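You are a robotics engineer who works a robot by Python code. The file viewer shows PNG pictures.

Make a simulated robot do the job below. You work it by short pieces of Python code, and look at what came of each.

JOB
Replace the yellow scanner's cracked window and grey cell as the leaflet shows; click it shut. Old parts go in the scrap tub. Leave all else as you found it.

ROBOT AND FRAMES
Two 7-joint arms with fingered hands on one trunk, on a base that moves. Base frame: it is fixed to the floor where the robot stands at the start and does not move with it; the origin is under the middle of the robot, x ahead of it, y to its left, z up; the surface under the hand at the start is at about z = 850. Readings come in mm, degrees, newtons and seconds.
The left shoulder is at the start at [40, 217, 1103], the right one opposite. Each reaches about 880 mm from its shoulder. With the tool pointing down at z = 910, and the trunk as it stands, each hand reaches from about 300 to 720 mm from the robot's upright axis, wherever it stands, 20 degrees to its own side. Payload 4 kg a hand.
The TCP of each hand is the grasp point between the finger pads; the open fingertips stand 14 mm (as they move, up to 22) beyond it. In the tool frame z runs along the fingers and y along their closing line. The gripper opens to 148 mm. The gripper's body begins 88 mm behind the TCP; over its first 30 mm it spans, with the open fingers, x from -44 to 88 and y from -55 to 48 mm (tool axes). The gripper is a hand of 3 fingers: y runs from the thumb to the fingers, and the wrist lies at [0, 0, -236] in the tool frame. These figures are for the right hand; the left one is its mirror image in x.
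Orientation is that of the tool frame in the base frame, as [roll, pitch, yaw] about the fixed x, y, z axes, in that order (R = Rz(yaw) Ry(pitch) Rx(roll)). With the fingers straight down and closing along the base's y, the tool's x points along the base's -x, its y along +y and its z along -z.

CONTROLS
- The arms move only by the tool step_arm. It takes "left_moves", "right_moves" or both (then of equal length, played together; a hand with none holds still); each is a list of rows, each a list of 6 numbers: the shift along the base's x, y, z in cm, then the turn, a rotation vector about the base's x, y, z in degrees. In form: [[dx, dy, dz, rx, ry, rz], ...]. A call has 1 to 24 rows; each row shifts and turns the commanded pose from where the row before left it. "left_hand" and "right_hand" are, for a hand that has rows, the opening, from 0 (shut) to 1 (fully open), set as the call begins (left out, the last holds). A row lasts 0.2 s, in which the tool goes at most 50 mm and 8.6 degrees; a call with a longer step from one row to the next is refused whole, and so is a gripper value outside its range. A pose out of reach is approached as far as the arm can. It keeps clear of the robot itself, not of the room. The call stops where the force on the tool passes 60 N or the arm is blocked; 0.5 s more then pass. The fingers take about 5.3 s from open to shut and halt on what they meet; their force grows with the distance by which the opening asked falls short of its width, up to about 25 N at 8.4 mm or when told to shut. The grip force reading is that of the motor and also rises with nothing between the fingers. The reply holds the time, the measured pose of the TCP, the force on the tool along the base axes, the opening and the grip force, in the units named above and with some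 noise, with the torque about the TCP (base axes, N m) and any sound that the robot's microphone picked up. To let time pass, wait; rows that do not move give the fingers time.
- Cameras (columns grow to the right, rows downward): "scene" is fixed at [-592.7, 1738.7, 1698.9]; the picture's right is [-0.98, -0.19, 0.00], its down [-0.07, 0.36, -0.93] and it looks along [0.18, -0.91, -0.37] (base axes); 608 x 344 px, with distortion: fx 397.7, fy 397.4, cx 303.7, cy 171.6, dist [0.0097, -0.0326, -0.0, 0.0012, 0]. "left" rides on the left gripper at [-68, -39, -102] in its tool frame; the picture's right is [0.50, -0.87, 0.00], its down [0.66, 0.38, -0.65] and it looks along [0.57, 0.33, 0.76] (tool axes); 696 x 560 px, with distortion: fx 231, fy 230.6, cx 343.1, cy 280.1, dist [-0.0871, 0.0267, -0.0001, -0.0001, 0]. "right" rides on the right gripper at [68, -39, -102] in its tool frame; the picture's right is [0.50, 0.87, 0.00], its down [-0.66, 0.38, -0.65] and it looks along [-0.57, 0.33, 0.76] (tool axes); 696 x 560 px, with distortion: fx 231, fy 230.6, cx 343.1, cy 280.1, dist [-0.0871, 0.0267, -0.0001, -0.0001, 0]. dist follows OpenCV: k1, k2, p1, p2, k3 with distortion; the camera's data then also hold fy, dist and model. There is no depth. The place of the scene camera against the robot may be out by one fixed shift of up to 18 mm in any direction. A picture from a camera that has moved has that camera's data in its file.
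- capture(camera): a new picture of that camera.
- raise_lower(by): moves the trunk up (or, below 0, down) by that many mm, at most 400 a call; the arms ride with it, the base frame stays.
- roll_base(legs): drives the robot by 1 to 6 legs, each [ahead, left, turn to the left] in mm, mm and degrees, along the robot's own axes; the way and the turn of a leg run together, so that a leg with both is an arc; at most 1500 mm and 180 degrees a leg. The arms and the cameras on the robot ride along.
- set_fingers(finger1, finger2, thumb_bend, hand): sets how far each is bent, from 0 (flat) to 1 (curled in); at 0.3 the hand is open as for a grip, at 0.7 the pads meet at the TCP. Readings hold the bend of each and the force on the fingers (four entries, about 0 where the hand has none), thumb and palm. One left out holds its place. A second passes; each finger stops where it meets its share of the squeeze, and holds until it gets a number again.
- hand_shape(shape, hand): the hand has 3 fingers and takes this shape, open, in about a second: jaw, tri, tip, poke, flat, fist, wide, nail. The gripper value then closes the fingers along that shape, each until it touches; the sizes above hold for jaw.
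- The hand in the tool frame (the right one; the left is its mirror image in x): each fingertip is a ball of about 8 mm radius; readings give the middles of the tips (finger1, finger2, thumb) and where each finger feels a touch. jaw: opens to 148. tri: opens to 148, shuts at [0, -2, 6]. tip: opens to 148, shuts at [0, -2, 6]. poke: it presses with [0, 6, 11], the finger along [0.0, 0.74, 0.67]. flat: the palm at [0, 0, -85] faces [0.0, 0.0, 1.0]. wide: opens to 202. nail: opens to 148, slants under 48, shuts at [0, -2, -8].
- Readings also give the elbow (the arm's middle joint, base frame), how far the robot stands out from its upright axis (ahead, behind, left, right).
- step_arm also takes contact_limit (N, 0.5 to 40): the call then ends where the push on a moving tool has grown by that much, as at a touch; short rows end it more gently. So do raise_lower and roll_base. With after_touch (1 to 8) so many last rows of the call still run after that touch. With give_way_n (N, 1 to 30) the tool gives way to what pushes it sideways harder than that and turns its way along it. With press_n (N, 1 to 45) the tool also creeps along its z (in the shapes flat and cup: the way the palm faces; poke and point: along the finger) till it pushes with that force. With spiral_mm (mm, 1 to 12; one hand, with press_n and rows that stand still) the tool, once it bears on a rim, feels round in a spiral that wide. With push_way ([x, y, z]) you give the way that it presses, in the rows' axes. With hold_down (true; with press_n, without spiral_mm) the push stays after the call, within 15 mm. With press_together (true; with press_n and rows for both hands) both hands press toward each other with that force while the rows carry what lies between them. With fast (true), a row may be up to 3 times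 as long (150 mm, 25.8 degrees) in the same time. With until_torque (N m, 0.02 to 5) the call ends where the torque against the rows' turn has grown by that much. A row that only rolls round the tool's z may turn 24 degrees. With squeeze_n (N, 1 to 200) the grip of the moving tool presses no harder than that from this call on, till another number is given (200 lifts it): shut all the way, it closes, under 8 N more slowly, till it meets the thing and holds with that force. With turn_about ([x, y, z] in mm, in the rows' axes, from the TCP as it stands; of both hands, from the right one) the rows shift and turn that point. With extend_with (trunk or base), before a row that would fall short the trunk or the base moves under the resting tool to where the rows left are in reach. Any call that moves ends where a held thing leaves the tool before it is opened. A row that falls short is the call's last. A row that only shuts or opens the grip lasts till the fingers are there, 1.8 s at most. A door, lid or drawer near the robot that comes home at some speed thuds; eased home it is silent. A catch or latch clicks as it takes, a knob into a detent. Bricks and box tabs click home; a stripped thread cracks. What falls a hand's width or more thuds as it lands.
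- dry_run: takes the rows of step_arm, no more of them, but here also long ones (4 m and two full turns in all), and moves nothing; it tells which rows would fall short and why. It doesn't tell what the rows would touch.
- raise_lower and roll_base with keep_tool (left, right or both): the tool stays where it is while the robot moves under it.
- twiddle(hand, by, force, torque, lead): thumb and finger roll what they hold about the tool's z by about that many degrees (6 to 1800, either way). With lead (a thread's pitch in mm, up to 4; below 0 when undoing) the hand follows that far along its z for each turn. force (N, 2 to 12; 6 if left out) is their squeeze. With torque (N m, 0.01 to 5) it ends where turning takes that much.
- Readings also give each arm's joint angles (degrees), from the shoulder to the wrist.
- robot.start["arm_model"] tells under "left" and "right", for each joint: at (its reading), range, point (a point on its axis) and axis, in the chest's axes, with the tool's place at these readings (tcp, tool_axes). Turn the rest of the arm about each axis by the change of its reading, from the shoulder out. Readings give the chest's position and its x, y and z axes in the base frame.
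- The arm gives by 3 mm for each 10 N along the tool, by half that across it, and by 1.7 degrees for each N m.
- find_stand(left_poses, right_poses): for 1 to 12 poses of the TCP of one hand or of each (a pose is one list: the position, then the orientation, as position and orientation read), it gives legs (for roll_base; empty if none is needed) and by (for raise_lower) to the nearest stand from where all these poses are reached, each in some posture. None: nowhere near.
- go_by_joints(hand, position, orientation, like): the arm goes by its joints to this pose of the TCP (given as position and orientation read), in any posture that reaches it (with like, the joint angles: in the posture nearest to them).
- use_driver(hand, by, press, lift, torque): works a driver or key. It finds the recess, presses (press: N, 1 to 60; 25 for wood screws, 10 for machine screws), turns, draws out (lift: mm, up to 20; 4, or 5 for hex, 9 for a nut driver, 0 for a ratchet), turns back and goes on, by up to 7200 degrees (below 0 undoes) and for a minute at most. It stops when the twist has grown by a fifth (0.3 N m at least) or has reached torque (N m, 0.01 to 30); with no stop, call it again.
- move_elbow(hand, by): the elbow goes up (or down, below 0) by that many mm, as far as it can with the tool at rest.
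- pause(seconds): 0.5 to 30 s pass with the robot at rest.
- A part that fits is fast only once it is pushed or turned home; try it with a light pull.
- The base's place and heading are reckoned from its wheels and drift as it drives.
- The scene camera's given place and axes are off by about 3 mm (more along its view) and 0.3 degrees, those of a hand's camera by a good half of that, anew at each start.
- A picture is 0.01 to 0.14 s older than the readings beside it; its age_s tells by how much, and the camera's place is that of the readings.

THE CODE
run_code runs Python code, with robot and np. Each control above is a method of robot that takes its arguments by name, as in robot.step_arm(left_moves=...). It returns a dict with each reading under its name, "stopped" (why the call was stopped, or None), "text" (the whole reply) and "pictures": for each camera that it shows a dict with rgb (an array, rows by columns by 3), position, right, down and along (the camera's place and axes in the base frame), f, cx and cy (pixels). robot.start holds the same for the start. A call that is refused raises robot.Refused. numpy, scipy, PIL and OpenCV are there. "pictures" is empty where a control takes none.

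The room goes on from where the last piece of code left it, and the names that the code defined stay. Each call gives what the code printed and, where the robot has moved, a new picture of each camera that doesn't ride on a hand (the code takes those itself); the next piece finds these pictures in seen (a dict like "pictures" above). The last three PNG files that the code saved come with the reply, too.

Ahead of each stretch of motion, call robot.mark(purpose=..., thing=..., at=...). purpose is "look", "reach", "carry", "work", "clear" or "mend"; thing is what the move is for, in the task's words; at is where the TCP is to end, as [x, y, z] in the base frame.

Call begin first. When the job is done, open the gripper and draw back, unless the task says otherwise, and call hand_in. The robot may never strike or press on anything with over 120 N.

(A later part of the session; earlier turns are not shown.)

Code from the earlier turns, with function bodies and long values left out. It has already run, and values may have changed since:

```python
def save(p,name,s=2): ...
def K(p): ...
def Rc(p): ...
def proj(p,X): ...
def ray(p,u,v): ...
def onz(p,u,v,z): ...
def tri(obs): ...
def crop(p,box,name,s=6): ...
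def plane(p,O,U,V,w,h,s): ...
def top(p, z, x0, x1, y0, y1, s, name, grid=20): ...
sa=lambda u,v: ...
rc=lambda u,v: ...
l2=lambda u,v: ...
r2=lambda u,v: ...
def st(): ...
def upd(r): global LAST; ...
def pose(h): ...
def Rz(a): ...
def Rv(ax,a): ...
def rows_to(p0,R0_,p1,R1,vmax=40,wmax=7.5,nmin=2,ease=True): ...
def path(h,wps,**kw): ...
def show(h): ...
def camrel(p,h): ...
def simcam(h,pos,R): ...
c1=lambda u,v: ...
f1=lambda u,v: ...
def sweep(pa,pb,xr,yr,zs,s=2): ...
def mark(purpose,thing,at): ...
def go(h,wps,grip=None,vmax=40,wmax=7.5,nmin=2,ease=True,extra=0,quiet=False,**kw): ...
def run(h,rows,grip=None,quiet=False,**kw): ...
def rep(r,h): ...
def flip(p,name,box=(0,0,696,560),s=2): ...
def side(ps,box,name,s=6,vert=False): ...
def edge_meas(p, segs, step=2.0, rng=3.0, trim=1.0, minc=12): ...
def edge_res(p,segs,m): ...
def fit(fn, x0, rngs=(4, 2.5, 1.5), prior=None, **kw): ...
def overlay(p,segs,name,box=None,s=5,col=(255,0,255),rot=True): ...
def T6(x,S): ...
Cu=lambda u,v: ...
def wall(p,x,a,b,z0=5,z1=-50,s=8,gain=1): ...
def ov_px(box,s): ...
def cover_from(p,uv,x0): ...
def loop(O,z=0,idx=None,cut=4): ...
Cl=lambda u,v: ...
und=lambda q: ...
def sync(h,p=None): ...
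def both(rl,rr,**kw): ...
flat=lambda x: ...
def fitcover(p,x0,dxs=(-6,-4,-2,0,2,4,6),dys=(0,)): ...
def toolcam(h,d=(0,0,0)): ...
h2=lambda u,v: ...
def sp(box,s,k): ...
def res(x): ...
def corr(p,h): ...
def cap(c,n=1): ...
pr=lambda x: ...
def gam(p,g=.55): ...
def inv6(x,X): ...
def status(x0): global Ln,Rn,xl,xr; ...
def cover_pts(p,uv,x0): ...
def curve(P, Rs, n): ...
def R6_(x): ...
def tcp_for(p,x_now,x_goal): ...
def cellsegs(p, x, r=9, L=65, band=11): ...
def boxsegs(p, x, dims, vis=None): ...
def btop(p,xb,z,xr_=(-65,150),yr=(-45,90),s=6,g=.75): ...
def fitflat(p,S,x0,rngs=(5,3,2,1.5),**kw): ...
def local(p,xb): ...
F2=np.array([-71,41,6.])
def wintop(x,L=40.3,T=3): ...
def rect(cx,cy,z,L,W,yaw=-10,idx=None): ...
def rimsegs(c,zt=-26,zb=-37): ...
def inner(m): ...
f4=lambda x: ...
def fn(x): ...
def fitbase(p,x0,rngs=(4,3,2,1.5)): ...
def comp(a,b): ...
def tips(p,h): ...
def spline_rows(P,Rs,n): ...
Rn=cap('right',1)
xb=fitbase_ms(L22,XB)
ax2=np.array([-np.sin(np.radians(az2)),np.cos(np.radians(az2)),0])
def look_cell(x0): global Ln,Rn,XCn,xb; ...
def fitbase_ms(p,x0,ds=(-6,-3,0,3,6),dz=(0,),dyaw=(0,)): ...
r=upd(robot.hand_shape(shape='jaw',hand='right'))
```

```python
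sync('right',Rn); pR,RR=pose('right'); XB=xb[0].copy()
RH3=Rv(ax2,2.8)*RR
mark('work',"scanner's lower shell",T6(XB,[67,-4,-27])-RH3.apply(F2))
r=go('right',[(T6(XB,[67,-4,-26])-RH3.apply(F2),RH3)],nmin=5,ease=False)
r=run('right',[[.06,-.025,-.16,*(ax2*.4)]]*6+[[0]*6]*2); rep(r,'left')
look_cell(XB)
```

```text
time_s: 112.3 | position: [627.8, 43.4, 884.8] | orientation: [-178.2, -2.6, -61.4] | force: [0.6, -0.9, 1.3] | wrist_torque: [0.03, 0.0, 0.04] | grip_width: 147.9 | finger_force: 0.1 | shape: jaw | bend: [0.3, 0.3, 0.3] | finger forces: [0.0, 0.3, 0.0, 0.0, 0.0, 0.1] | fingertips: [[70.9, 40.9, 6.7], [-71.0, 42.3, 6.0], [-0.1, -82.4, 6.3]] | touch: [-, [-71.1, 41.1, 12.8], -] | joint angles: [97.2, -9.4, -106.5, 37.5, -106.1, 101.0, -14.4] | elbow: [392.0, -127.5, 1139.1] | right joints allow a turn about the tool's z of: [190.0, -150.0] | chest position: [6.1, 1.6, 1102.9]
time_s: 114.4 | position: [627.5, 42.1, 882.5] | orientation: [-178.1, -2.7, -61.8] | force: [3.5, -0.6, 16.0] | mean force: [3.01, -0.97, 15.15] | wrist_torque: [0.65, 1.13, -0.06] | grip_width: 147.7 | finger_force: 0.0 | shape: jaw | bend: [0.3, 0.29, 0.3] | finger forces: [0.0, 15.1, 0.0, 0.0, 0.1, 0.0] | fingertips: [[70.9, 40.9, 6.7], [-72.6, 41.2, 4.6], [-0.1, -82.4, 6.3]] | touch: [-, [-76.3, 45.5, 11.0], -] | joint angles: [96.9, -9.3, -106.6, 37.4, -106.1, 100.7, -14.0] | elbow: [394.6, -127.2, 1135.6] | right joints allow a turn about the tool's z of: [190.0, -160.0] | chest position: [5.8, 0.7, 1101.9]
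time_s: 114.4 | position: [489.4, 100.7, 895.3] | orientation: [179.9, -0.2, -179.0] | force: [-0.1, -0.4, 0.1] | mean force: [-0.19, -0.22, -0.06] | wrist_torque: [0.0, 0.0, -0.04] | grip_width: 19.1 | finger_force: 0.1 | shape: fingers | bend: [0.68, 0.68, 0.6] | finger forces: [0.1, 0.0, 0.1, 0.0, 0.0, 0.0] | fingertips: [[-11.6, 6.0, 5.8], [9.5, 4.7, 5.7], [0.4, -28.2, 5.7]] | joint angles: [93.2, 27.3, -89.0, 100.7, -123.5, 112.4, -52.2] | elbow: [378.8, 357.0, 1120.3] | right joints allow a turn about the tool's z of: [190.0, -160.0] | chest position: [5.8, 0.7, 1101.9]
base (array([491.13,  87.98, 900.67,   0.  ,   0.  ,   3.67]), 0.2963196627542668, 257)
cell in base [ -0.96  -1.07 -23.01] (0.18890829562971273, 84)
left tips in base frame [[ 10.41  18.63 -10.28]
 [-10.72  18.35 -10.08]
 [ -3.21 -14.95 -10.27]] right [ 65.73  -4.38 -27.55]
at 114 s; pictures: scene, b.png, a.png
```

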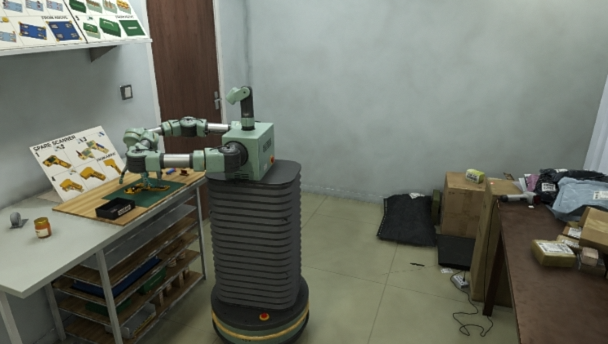

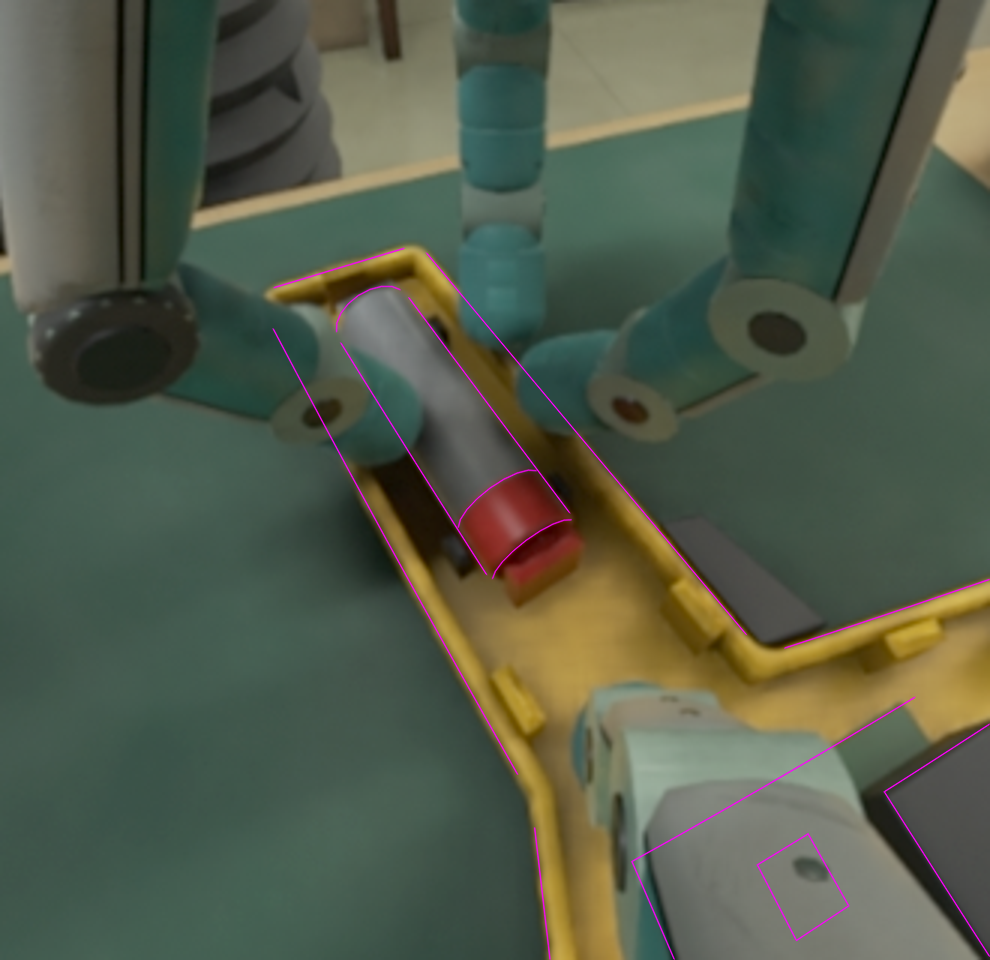

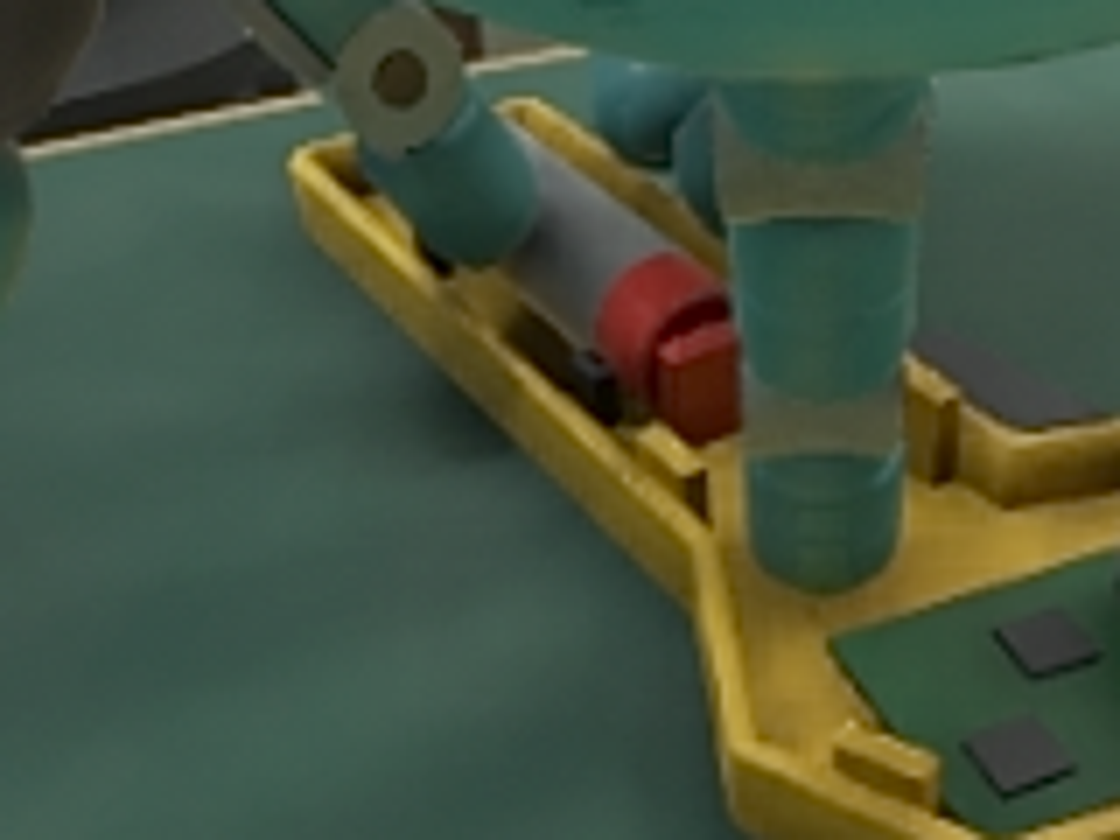

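```python
mark('reach','grey cell',pose('left')[0]+[0,-3,-8])
r=run('left',[[0,-.14,-.1,0,0,1.3]]*2+[[0,0,-.15,0,0,0]]*5+[[0]*6]*2)
look_cell(XB)
r=upd(robot.set_fingers(thumb_bend=.665,hand='left')); rep(r,'left'); rep(r,'right')
look_cell(XB)
```

```text
time_s: 116.4 | position: [491.7, 97.4, 892.5] | orientation: [179.9, 0.3, -176.3] | force: [2.7, 2.0, 12.5] | mean force: [2.04, 1.28, 12.42] | wrist_torque: [0.14, -0.04, -0.02] | grip_width: 18.6 | finger_force: 6.6 | shape: fingers | bend: [0.69, 0.68, 0.6] | finger forces: [9.5, 3.3, 0.0, 0.0, 0.0, 0.0] | fingertips: [[-9.3, 6.2, 5.4], [11.6, 4.9, 6.2], [0.1, -26.5, 6.6]] | touch: [[-6.0, 8.2, 14.9], [7.1, 7.8, 15.4], -] | joint angles: [92.6, 26.8, -88.9, 100.4, -124.3, 112.2, -49.3] | elbow: [377.4, 354.3, 1122.9] | left joints allow a turn about the tool's z of: [130.0, -250.0] | chest position: [3.0, 0.4, 1102.3]
base (array([490.56,  87.39, 900.74,   0.  ,   0.  ,   3.69]), 0.267439279313683, 220)
cell in base [ -1.38  -0.78 -24.23] (0.19403388806120692, 92)
left tips in base frame [[  8.51  16.22 -14.18]
 [-12.39  14.96 -15.05]
 [ -0.95 -16.46 -15.52]] right [ 66.62  -5.32 -27.42]
time_s: 117.8 | position: [489.9, 94.7, 890.9] | orientation: [-179.8, 0.3, -176.7] | force: [1.6, -3.5, 11.9] | mean force: [1.35, -4.13, 12.52] | wrist_torque: [-0.01, -0.05, -0.06] | grip_width: 10.8 | finger_force: 23.2 | shape: fingers | bend: [0.67, 0.66, 0.65] | finger forces: [21.8, 6.0, 0.0, 0.0, 17.8, 0.0] | fingertips: [[-11.7, 5.7, 8.1], [13.7, 6.3, 6.4], [-0.3, -18.4, 6.1]] | touch: [[-12.8, 4.5, 14.6], [14.0, 1.5, 15.6], [-0.1, -13.9, 9.7]] | joint angles: [92.5, 26.7, -88.7, 100.5, -124.3, 111.9, -49.2] | elbow: [376.4, 354.0, 1115.7] | chest position: [3.0, -0.1, 1102.2]
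time_s: 117.8 | position: [626.8, 41.8, 882.9] | orientation: [-178.1, -2.6, -61.9] | force: [2.3, 1.9, 15.6] | mean force: [2.45, 1.57, 15.79] | wrist_torque: [0.75, 1.16, -0.24] | grip_width: 147.9 | finger_force: 0.0 | shape: jaw | bend: [0.3, 0.3, 0.3] | finger forces: [0.0, 16.3, 0.0, 0.0, 0.0, 0.0] | fingertips: [[70.9, 40.9, 6.7], [-71.8, 40.1, 5.8], [-0.1, -82.4, 6.3]] | touch: [-, [-76.1, 45.0, 12.5], -] | joint angles: [96.8, -9.6, -106.7, 36.8, -106.0, 100.9, -14.4] | elbow: [393.8, -129.0, 1134.8] | chest position: [3.0, -0.1, 1102.2]
base (array([490.57,  88.12, 900.84,   0.  ,   0.  ,   3.61]), 0.40166083931408153, 221)
cell in base [ -0.21  -1.14 -21.31] (0.15443074844821497, 64)
left tips in base frame [[ 11.35  12.75 -15.96]
 [-14.06  13.49 -14.37]
 [ -0.19 -11.28 -13.91]] right [ 66.41  -5.67 -27.55]
at 118 s; pictures: scene, b.png, a.png
```

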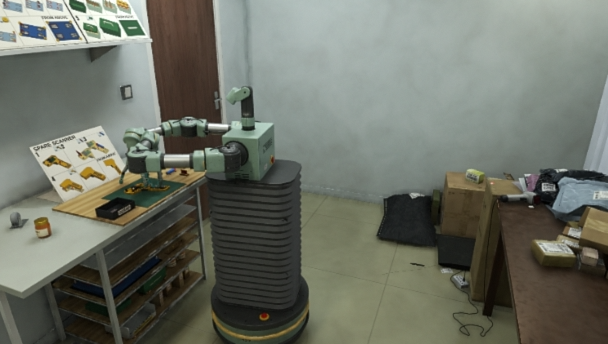

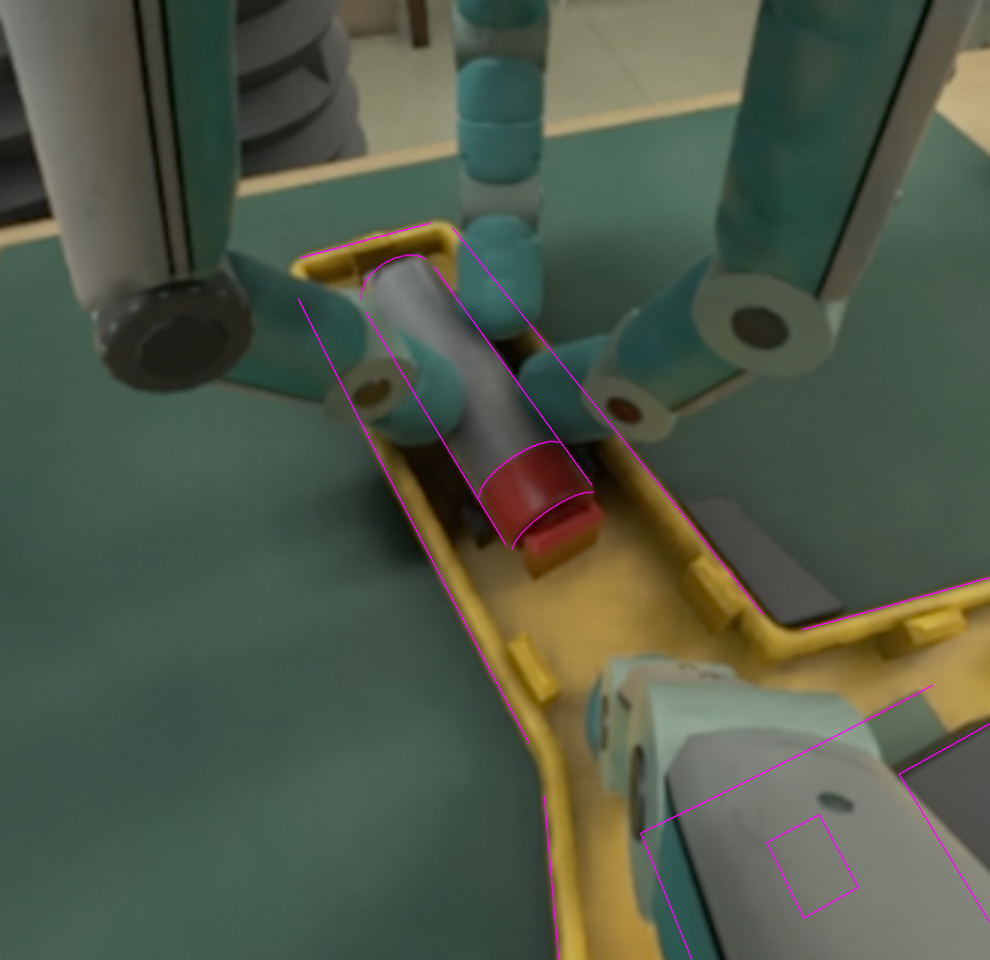

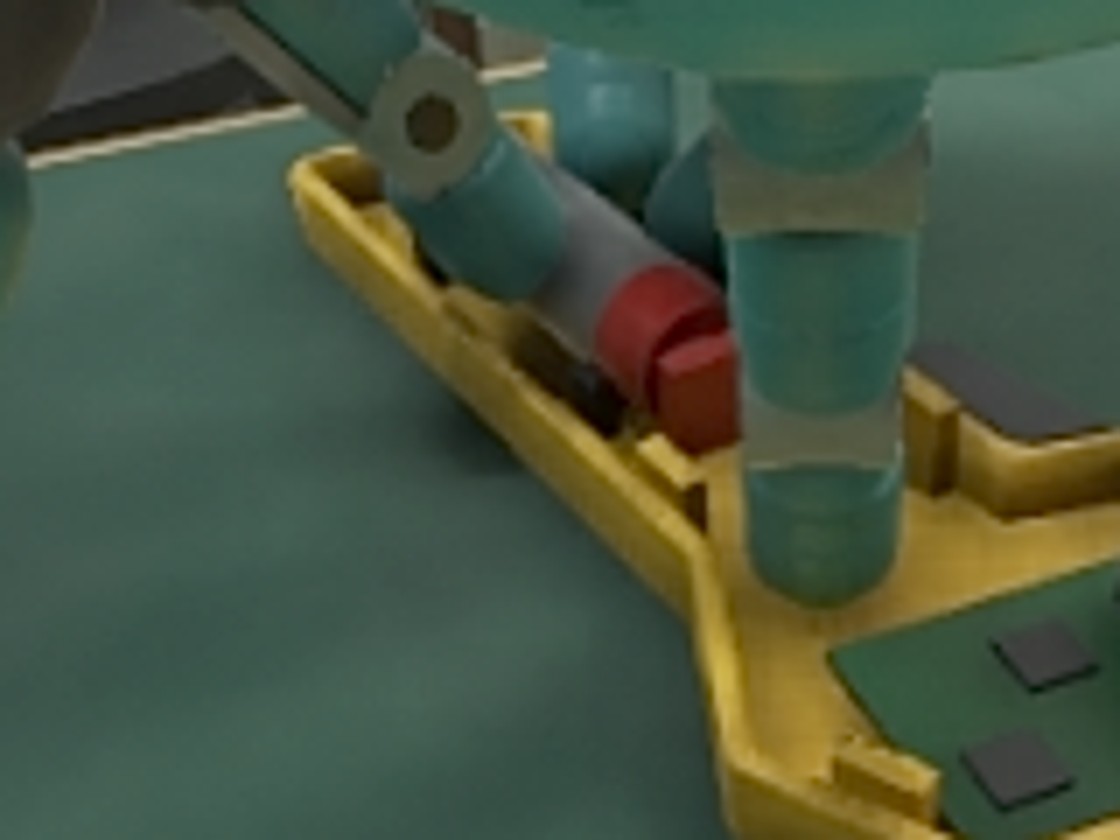

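```python
mark('mend','grey cell',pose('left')[0])
r=upd(robot.set_fingers(thumb_bend=.6,hand='left'))
r=run('left',[[0,0,.5,0,0,0]]*4)
if pose('left')[0][2]<902: r=run('left',[[0,0,(905-pose('left')[0][2])/20,0,0,0]]*2)
r=upd(robot.hand_shape(shape='nail',hand='left')); rep(r,'left')
r=run('left',[[0]*6]*3,grip=.225); rep(r,'right')
look_cell(XB)
```

```text
time_s: 120.9 | position: [490.6, 97.4, 901.9] | orientation: [180.0, -0.2, -176.2] | force: [0.2, 0.1, 0.6] | wrist_torque: [0.04, 0.0, 0.04] | grip_width: 19.1 | finger_force: 0.1 | shape: fingers | bend: [0.68, 0.68, 0.6] | finger forces: [0.0, 0.0, 0.0, 0.1, 0.0, 0.0] | fingertips: [[-9.3, 6.3, 5.5], [10.2, 5.9, 6.0], [0.3, -26.7, 5.5]] | joint angles: [94.0, 26.7, -88.6, 100.3, -123.0, 113.2, -49.7] | elbow: [380.0, 355.7, 1126.8] | left joints allow a turn about the tool's z of: [130.0, -250.0] | chest position: [5.9, 0.8, 1100.9] | stopped in row 4 (left hand): the held thing left the tool; the commanded pose is now the measured one
time_s: 122.2 | position: [491.1, 98.4, 904.9] | orientation: [179.9, -0.2, -176.4] | force: [-0.2, 0.4, -0.5] | wrist_torque: [0.01, -0.01, 0.03] | grip_width: 19.1 | finger_force: 0.0 | shape: fingers | bend: [0.68, 0.68, 0.6] | finger forces: [0.1, 0.1, 0.0, 0.0, 0.0, 0.0] | fingertips: [[-9.3, 6.3, 5.5], [10.2, 5.9, 6.0], [0.3, -26.7, 5.5]] | joint angles: [94.3, 26.9, -88.5, 100.5, -122.9, 113.4, -49.9] | elbow: [376.5, 356.8, 1130.1] | left joints allow a turn about the tool's z of: [130.0, -250.0] | chest position: [5.9, 0.4, 1101.0]
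time_s: 123.4 | position: [488.7, 97.4, 907.1] | orientation: [179.9, -0.3, -176.4] | force: [-0.6, -1.3, -0.2] | wrist_torque: [-0.02, -0.02, 0.01] | grip_width: 140.8 | finger_force: 0.1 | shape: nail | bend: [0.31, 0.31, 0.32] | finger forces: [0.0, 0.0, 0.0, 0.0, 0.0, 0.0] | fingertips: [[-68.9, 40.1, 7.1], [68.7, 40.3, 7.5], [-0.2, -80.5, 6.6]] | joint angles: [94.4, 26.8, -88.5, 100.6, -122.8, 113.5, -49.8] | elbow: [377.1, 353.5, 1128.9] | chest position: [6.1, 0.6, 1101.0]
time_s: 126.3 | position: [488.7, 97.4, 907.1] | orientation: [180.0, -0.3, -176.4] | force: [-0.8, 0.0, -0.9] | mean force: [0.14, -0.14, 0.01] | wrist_torque: [0.01, 0.01, -0.01] | grip_width: 33.2 | finger_force: 0.2 | shape: nail | bend: [0.66, 0.66, 0.54] | finger forces: [0.1, 0.1, 0.0, 0.1, 0.0, 0.0] | fingertips: [[-20.9, 11.8, -8.0], [21.0, 12.0, -8.1], [0.2, -25.1, -8.4]] | joint angles: [94.4, 26.8, -88.5, 100.6, -122.8, 113.5, -49.8] | elbow: [378.8, 355.3, 1130.6] | left joints allow a turn about the tool's z of: [130.0, -250.0] | chest position: [6.0, 0.7, 1101.0]
time_s: 126.3 | position: [627.1, 43.7, 883.4] | orientation: [-178.4, -2.2, -61.8] | force: [0.4, 0.1, 1.9] | mean force: [0.56, 0.24, 1.88] | wrist_torque: [0.06, 0.11, -0.02] | grip_width: 147.7 | finger_force: 0.1 | shape: jaw | bend: [0.3, 0.3, 0.3] | finger forces: [0.0, 1.8, 0.1, 0.1, 0.0, 0.0] | fingertips: [[70.9, 40.9, 6.7], [-70.8, 40.7, 6.0], [-0.1, -82.4, 6.3]] | touch: [-, [-71.4, 41.5, 11.5], -] | joint angles: [97.0, -9.5, -106.6, 37.1, -105.8, 101.1, -14.3] | elbow: [394.4, -129.3, 1137.2] | left joints allow a turn about the tool's z of: [130.0, -250.0] | chest position: [6.0, 0.7, 1101.0]
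base (array([490.59,  88.27, 899.63,   0.  ,   0.  ,   3.83]), 0.21742292292885315, 294)
cell in base [  1.07  -1.   -20.35] (0.11332294314971667, 99)
left tips in base frame [[ 18.4   20.99  14.77]
 [-23.49  21.34  15.14]
 [ -2.83 -15.84  15.24]] right [ 65.6   -5.94 -25.79]
at 126 s; pictures: scene, b.png, a.png
```

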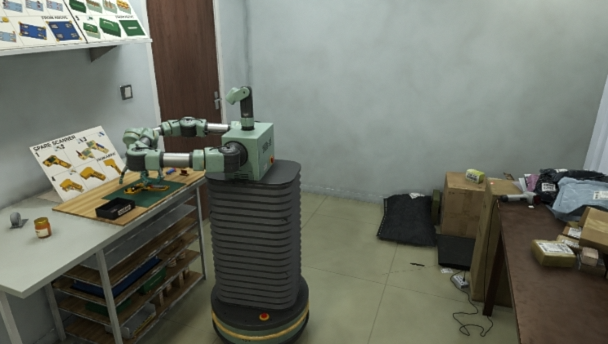

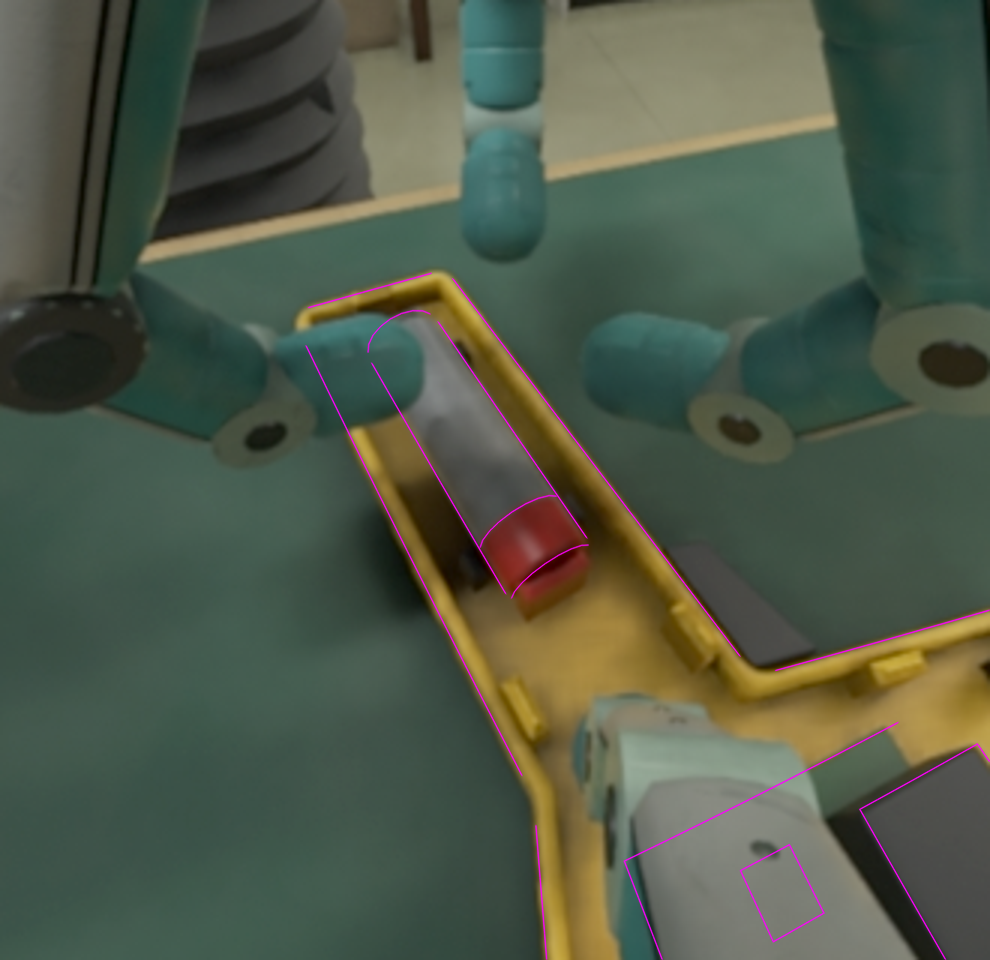

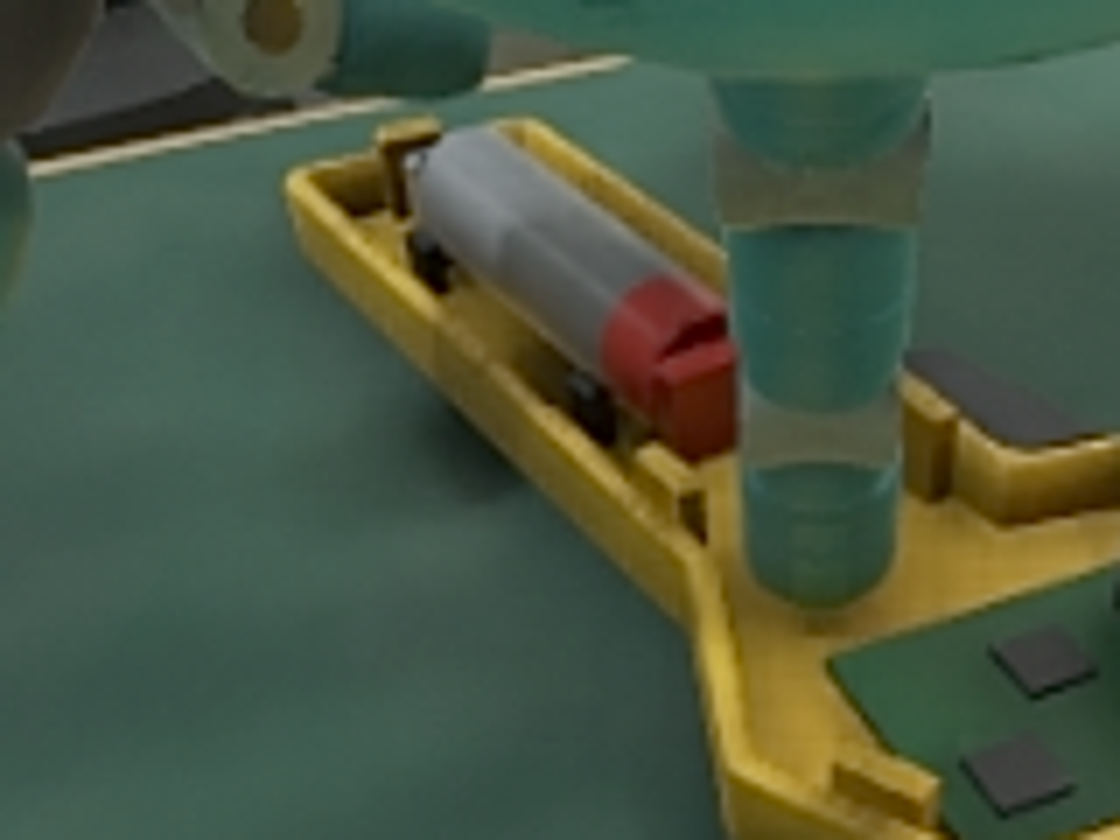

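```python
mark('reach','grey cell',pose('left')[0]+[1.5,-3,-33])
r=upd(robot.step_arm(**both([[.04,-.045,-.4,0,0,0]]*6,[[.06,-.025,-.15,*(ax2*.36)]]*6))); rep(r,'left'); rep(r,'right')
r=run('left',[[0,0,-.1,0,0,0]]*14,contact_limit=4)
look_cell(XB)
```

```text
time_s: 128.1 | position: [491.0, 94.4, 881.7] | orientation: [179.9, -0.3, -176.4] | force: [0.9, -0.5, -0.1] | wrist_torque: [0.04, 0.04, -0.01] | grip_width: 33.2 | finger_force: 0.1 | shape: nail | bend: [0.66, 0.66, 0.54] | finger forces: [0.0, 0.0, 0.0, 0.0, 0.0, 0.0] | fingertips: [[-20.9, 11.8, -8.0], [21.0, 12.0, -8.1], [0.2, -25.1, -8.4]] | joint angles: [91.8, 26.4, -89.4, 100.0, -124.3, 111.2, -48.8] | elbow: [378.3, 351.1, 1114.3] | left joints allow a turn about the tool's z of: [130.0, -250.0] | right joints allow a turn about the tool's z of: [190.0, -160.0] | chest position: [5.2, 1.5, 1102.3]
time_s: 128.1 | position: [630.1, 41.8, 882.4] | orientation: [-177.9, -2.2, -62.2] | force: [2.1, -0.1, 16.9] | wrist_torque: [0.73, 1.23, -0.08] | grip_width: 147.9 | finger_force: 0.1 | shape: jaw | bend: [0.3, 0.28, 0.3] | finger forces: [0.0, 16.8, 0.0, 0.1, 0.0, 0.1] | fingertips: [[70.9, 40.9, 6.7], [-73.2, 42.4, 4.9], [-0.1, -82.4, 6.3]] | touch: [-, [-77.2, 46.8, 9.5], -] | joint angles: [96.7, -9.3, -106.5, 36.9, -105.8, 100.4, -14.1] | elbow: [391.2, -130.8, 1135.5] | left joints allow a turn about the tool's z of: [130.0, -250.0] | right joints allow a turn about the tool's z of: [190.0, -160.0] | chest position: [5.2, 1.5, 1102.3]
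time_s: 130.8 | position: [490.4, 93.0, 875.4] | orientation: [179.9, -0.2, -176.4] | force: [0.5, -0.6, 0.9] | wrist_torque: [0.05, -0.01, -0.01] | grip_width: 33.3 | finger_force: 0.2 | shape: nail | bend: [0.66, 0.66, 0.54] | finger forces: [1.4, 0.2, 0.1, 0.0, 0.0, 0.0] | fingertips: [[-20.9, 11.8, -8.0], [21.0, 12.0, -8.1], [0.2, -25.1, -8.4]] | touch: [[-16.2, 12.8, 0.2], -, -] | joint angles: [91.3, 26.3, -89.7, 100.1, -124.6, 110.6, -48.4] | elbow: [383.2, 350.1, 1113.7] | left joints allow a turn about the tool's z of: [130.0, -240.0] | chest position: [5.4, 1.4, 1102.5] | stopped in row 11 (left hand): the force on the tool changed by as much as was asked; the commanded pose now lies on the row's line, as far along as the tool got
base (array([492.32,  88.78, 897.78,   0.  ,   0.  ,   3.6 ]), 0.19100942289160447, 191)
cell in base [  0.63  -2.36 -19.77] (0.12422982571734159, 113)
left tips in base frame [[ 20.07  16.65 -13.01]
 [-21.83  16.88 -12.69]
 [ -1.05 -20.24 -12.58]] right [ 68.81  -9.24 -25.01]
at 131 s; pictures: scene, b.png, a.png
```

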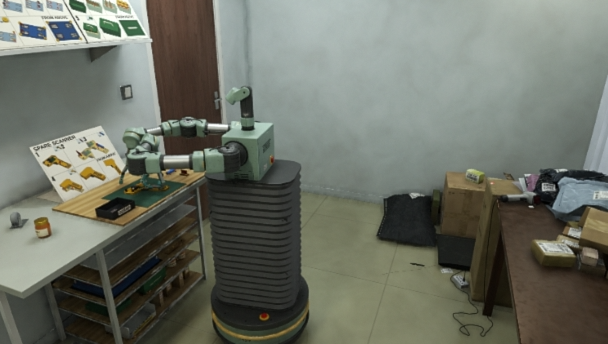

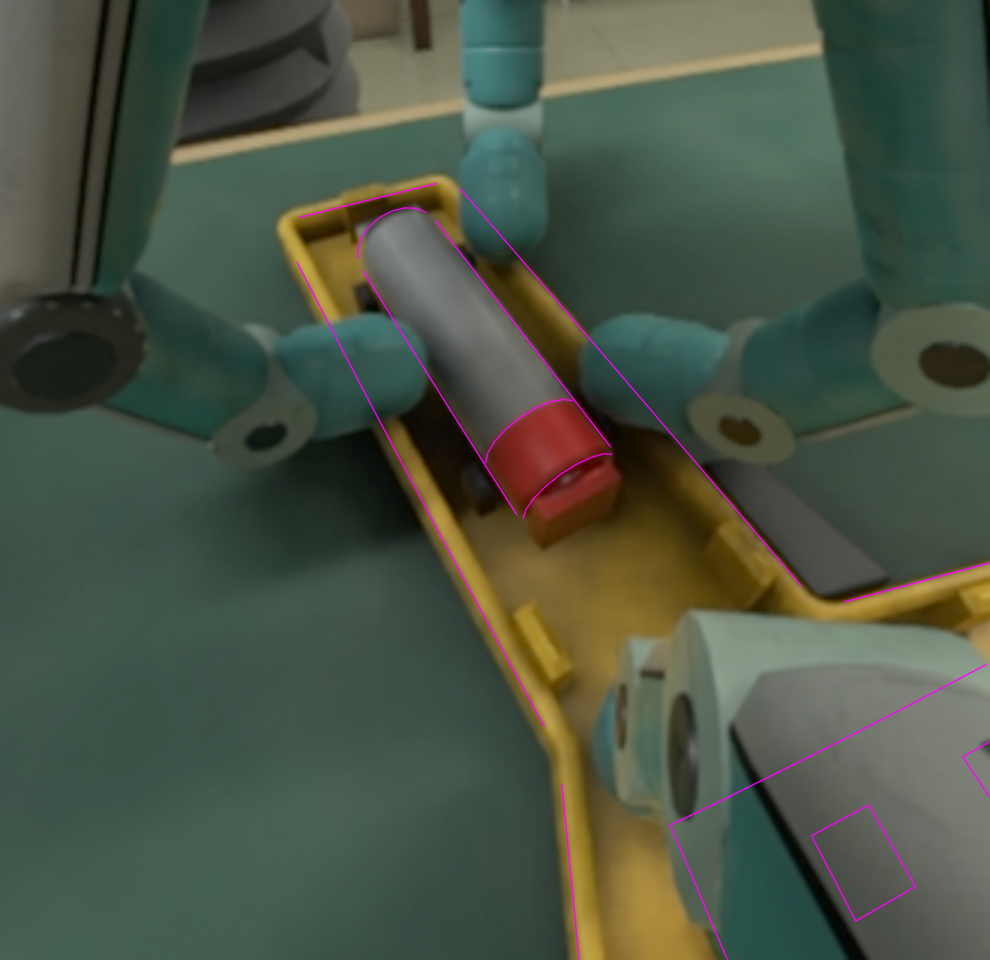

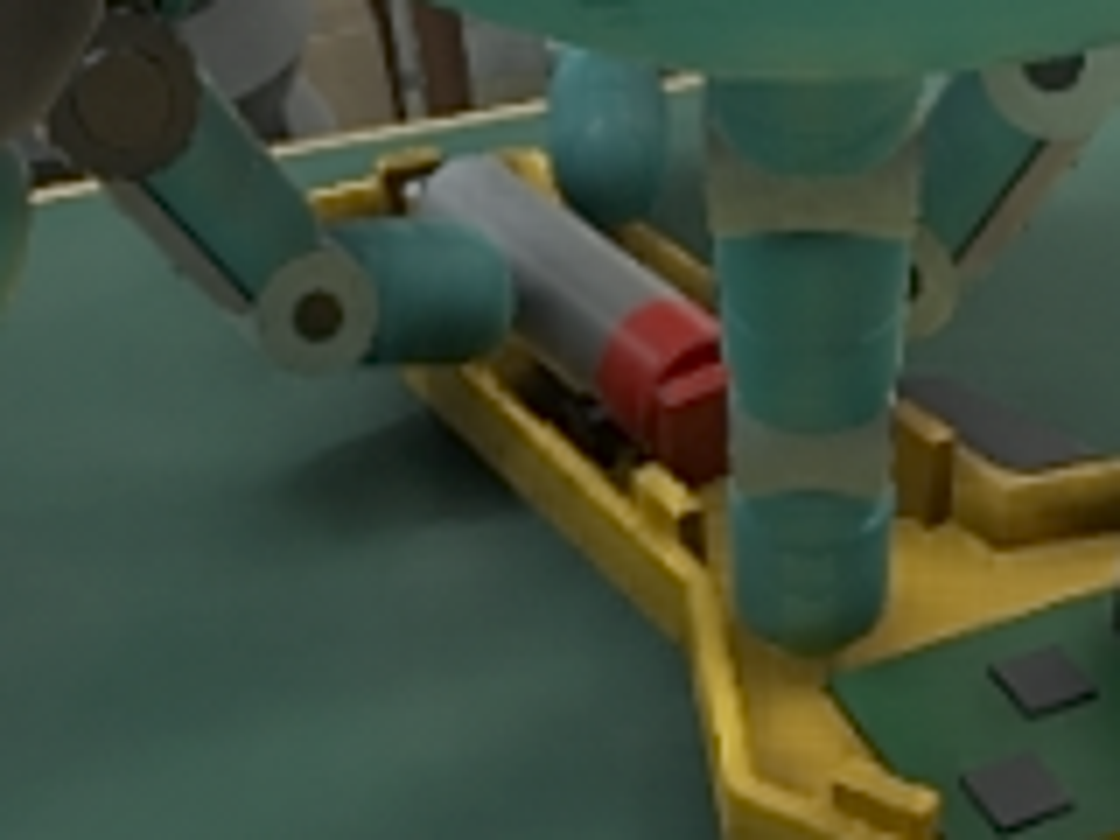

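```python
r=run('left',[[0]*6]*3,grip=0.1,squeeze_n=6,press_n=3); rep(r,'right')
look_cell(XB)
```

```text
time_s: 132.7 | position: [491.9, 93.2, 874.3] | orientation: [180.0, -0.3, -176.4] | force: [-1.1, 0.4, 3.5] | mean force: [-0.34, -0.08, 3.85] | wrist_torque: [-0.05, 0.01, 0.01] | grip_width: 21.5 | finger_force: 5.8 | shape: nail | bend: [0.72, 0.72, 0.56] | finger forces: [3.4, 3.5, 0.0, 0.0, 7.5, 0.0] | fingertips: [[-12.6, 8.8, -10.3], [12.0, 8.9, -10.0], [0.2, -21.4, -7.8]] | touch: [[-10.0, 1.8, -2.5], [10.0, 2.0, -1.8], [0.7, -14.6, -1.9]] | joint angles: [91.2, 26.4, -89.6, 100.1, -124.6, 110.4, -48.5] | elbow: [379.1, 352.7, 1109.7] | left joints allow a turn about the tool's z of: [130.0, -240.0] | chest position: [5.6, 1.1, 1102.5]
time_s: 132.7 | position: [628.4, 42.0, 883.1] | orientation: [-178.3, -1.9, -62.2] | force: [0.9, -0.1, 1.7] | mean force: [0.93, -0.98, 2.2] | wrist_torque: [0.06, 0.09, 0.0] | grip_width: 147.5 | finger_force: 0.0 | shape: jaw | bend: [0.3, 0.3, 0.3] | finger forces: [0.0, 1.6, 0.1, 0.0, 0.0, 0.1] | fingertips: [[70.9, 40.9, 6.7], [-72.0, 41.1, 5.0], [-0.1, -82.4, 6.3]] | touch: [-, [-72.2, 40.9, 12.3], -] | joint angles: [96.7, -9.5, -106.5, 36.3, -105.5, 100.9, -14.8] | elbow: [392.5, -126.5, 1136.3] | left joints allow a turn about the tool's z of: [130.0, -240.0] | chest position: [5.6, 1.1, 1102.5]
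base (array([491.58,  88.39, 900.1 ,   0.  ,   0.  ,   3.55]), 0.2126419009774576, 192)
cell in base [  0.01  -0.44 -23.9 ] (0.20366235090428603, 92)
left tips in base frame [[ 12.14  15.29 -14.83]
 [-12.46  15.41 -15.  ]
 [ -0.69 -14.9  -17.24]] right [ 65.84  -4.45 -27.74]
at 133 s; pictures: scene, b.png, a.png
```

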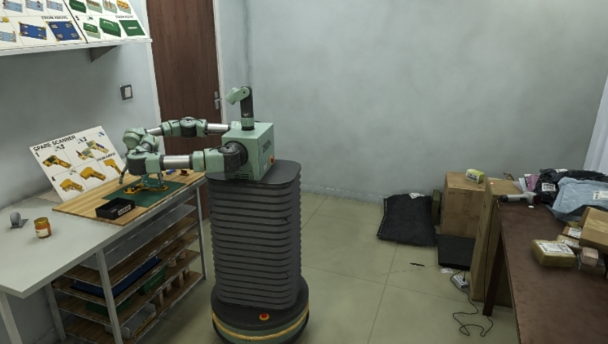

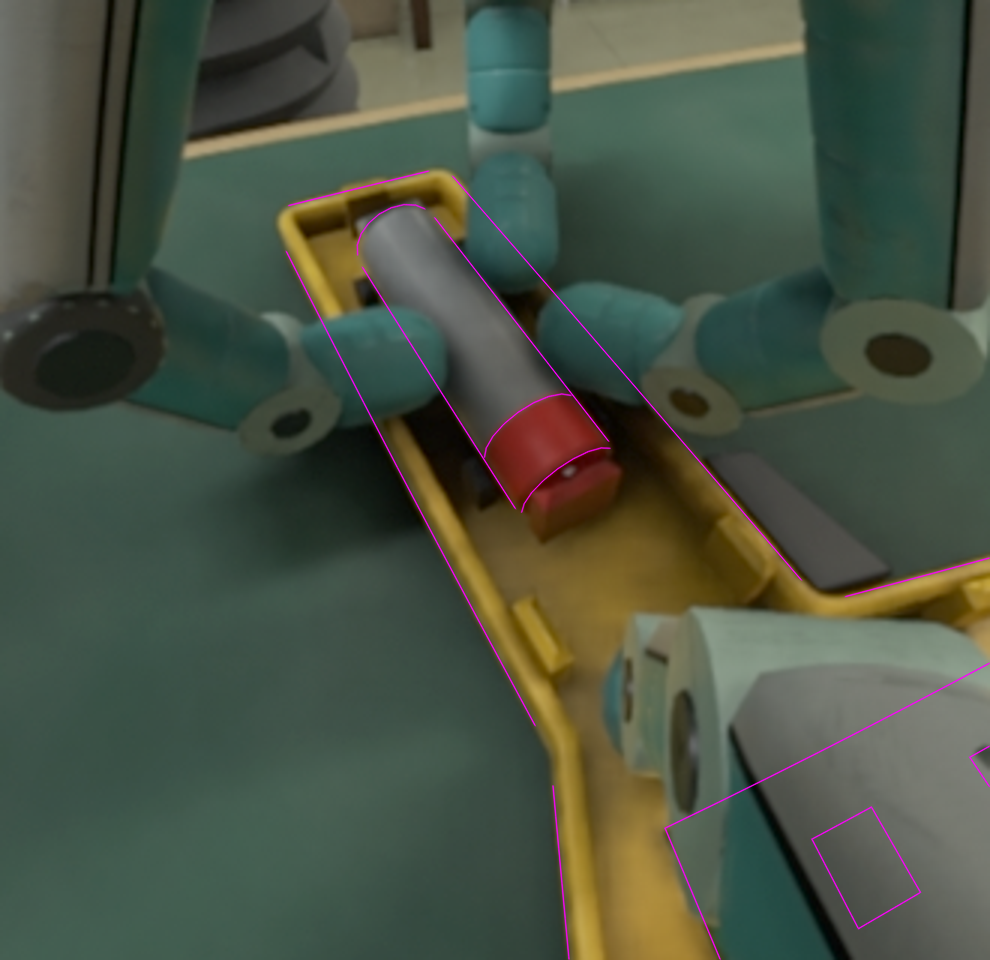

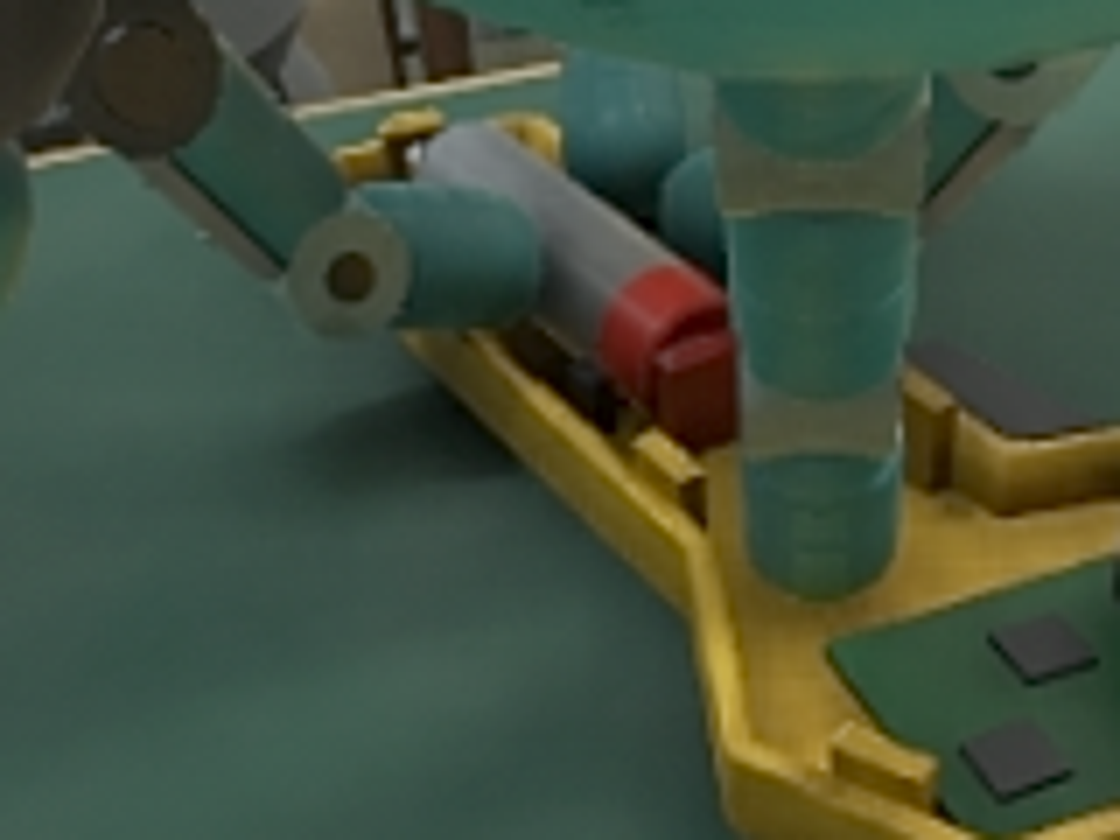

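```python
mark('work','grey cell',pose('left')[0]+[0,0,30])
r=upd(robot.step_arm(**both([[0,0,-.02,0,0,0]]*6,[[.06,-.025,-.15,*(ax2*.36)]]*6),left_hand=.07,squeeze_n=13)); rep(r,'left'); rep(r,'right')
r=run('left',[[0,0,.1,0,0,0]]*6); rep(r,'right')
look_cell(XB)
```

```text
time_s: 134.5 | position: [491.6, 94.8, 874.8] | orientation: [-179.8, -0.2, -176.3] | force: [0.2, 0.4, 4.5] | wrist_torque: [-0.12, 0.0, 0.02] | grip_width: 17.3 | finger_force: 13.2 | shape: nail | bend: [0.75, 0.74, 0.56] | finger forces: [7.1, 7.6, 0.0, 0.0, 15.9, 0.0] | fingertips: [[-7.2, 7.8, -13.5], [7.1, 8.5, -12.2], [-0.1, -20.0, -8.1]] | touch: [[-2.5, 2.0, -7.4], [4.6, 2.0, -4.9], [0.2, -17.4, -1.2]] | joint angles: [91.0, 26.6, -89.6, 100.1, -124.6, 110.2, -48.4] | elbow: [382.4, 351.7, 1110.2] | left joints allow a turn about the tool's z of: [130.0, -240.0] | right joints allow a turn about the tool's z of: [190.0, -160.0] | chest position: [4.1, 0.8, 1102.0]
time_s: 134.5 | position: [629.6, 40.9, 880.5] | orientation: [-177.8, -1.8, -62.5] | force: [3.4, -1.7, 15.5] | wrist_torque: [0.71, 1.18, -0.05] | grip_width: 148.2 | finger_force: 0.1 | shape: jaw | bend: [0.3, 0.27, 0.3] | finger forces: [0.0, 15.8, 0.0, 0.0, 0.1, 0.0] | fingertips: [[70.9, 40.9, 6.7], [-75.1, 43.5, 4.1], [-0.1, -82.4, 6.3]] | touch: [-, [-78.4, 47.9, 9.8], -] | joint angles: [96.5, -9.2, -106.4, 36.5, -105.5, 100.1, -14.1] | elbow: [396.7, -130.8, 1134.5] | left joints allow a turn about the tool's z of: [130.0, -240.0] | right joints allow a turn about the tool's z of: [190.0, -160.0] | chest position: [4.1, 0.8, 1102.0]
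time_s: 137.0 | position: [492.3, 93.9, 884.9] | orientation: [-179.9, -0.2, -176.3] | force: [0.2, 0.4, 4.8] | wrist_torque: [-0.05, -0.02, 0.04] | grip_width: 10.6 | finger_force: 0.1 | shape: nail | bend: [0.72, 0.72, 0.61] | finger forces: [0.0, 0.0, 0.0, 0.0, 5.0, 0.1] | fingertips: [[-11.7, 6.8, -7.8], [12.1, 6.5, -8.0], [0.4, -13.8, -8.2]] | touch: [-, -, [-1.8, -9.2, 0.1]] | joint angles: [92.3, 26.3, -89.5, 99.8, -123.9, 111.1, -49.0] | elbow: [380.3, 351.4, 1117.5] | left joints allow a turn about the tool's z of: [130.0, -240.0] | chest position: [3.9, 1.4, 1102.0] | stopped in row 6 (left hand): the held thing left the tool; the commanded pose is now the measured one
time_s: 137.0 | position: [626.6, 44.2, 882.4] | orientation: [-178.7, -0.3, -62.7] | force: [-1.3, 2.1, 5.1] | wrist_torque: [0.27, 0.42, -0.08] | grip_width: 148.2 | finger_force: 0.1 | shape: jaw | bend: [0.3, 0.33, 0.3] | finger forces: [0.0, 5.6, 0.0, 0.0, 0.1, 0.0] | fingertips: [[70.9, 40.9, 6.7], [-65.9, 39.2, 8.7], [-0.1, -82.4, 6.3]] | touch: [-, [-69.6, 41.4, 15.2], -] | joint angles: [96.5, -9.5, -106.0, 35.2, -104.5, 101.5, -15.6] | elbow: [393.4, -126.6, 1133.2] | left joints allow a turn about the tool's z of: [130.0, -240.0] | chest position: [3.9, 1.4, 1102.0] | stopped in row 6 (left hand): the held thing left the tool; the commanded pose is now the measured one
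base (array([493.32,  90.91, 898.05,   0.  ,   0.  ,   2.51]), 0.3424494076967918, 173)
cell in base [ -1.8   -1.03 -22.85] (0.19011668893316108, 72)
left tips in base frame [[ 10.77  10.32  -6.21]
 [-13.02   9.57  -5.93]
 [ -0.94 -10.5   -5.75]] right [ 66.75  -8.58 -24.12]
at 137 s; pictures: scene, b.png, a.png
```

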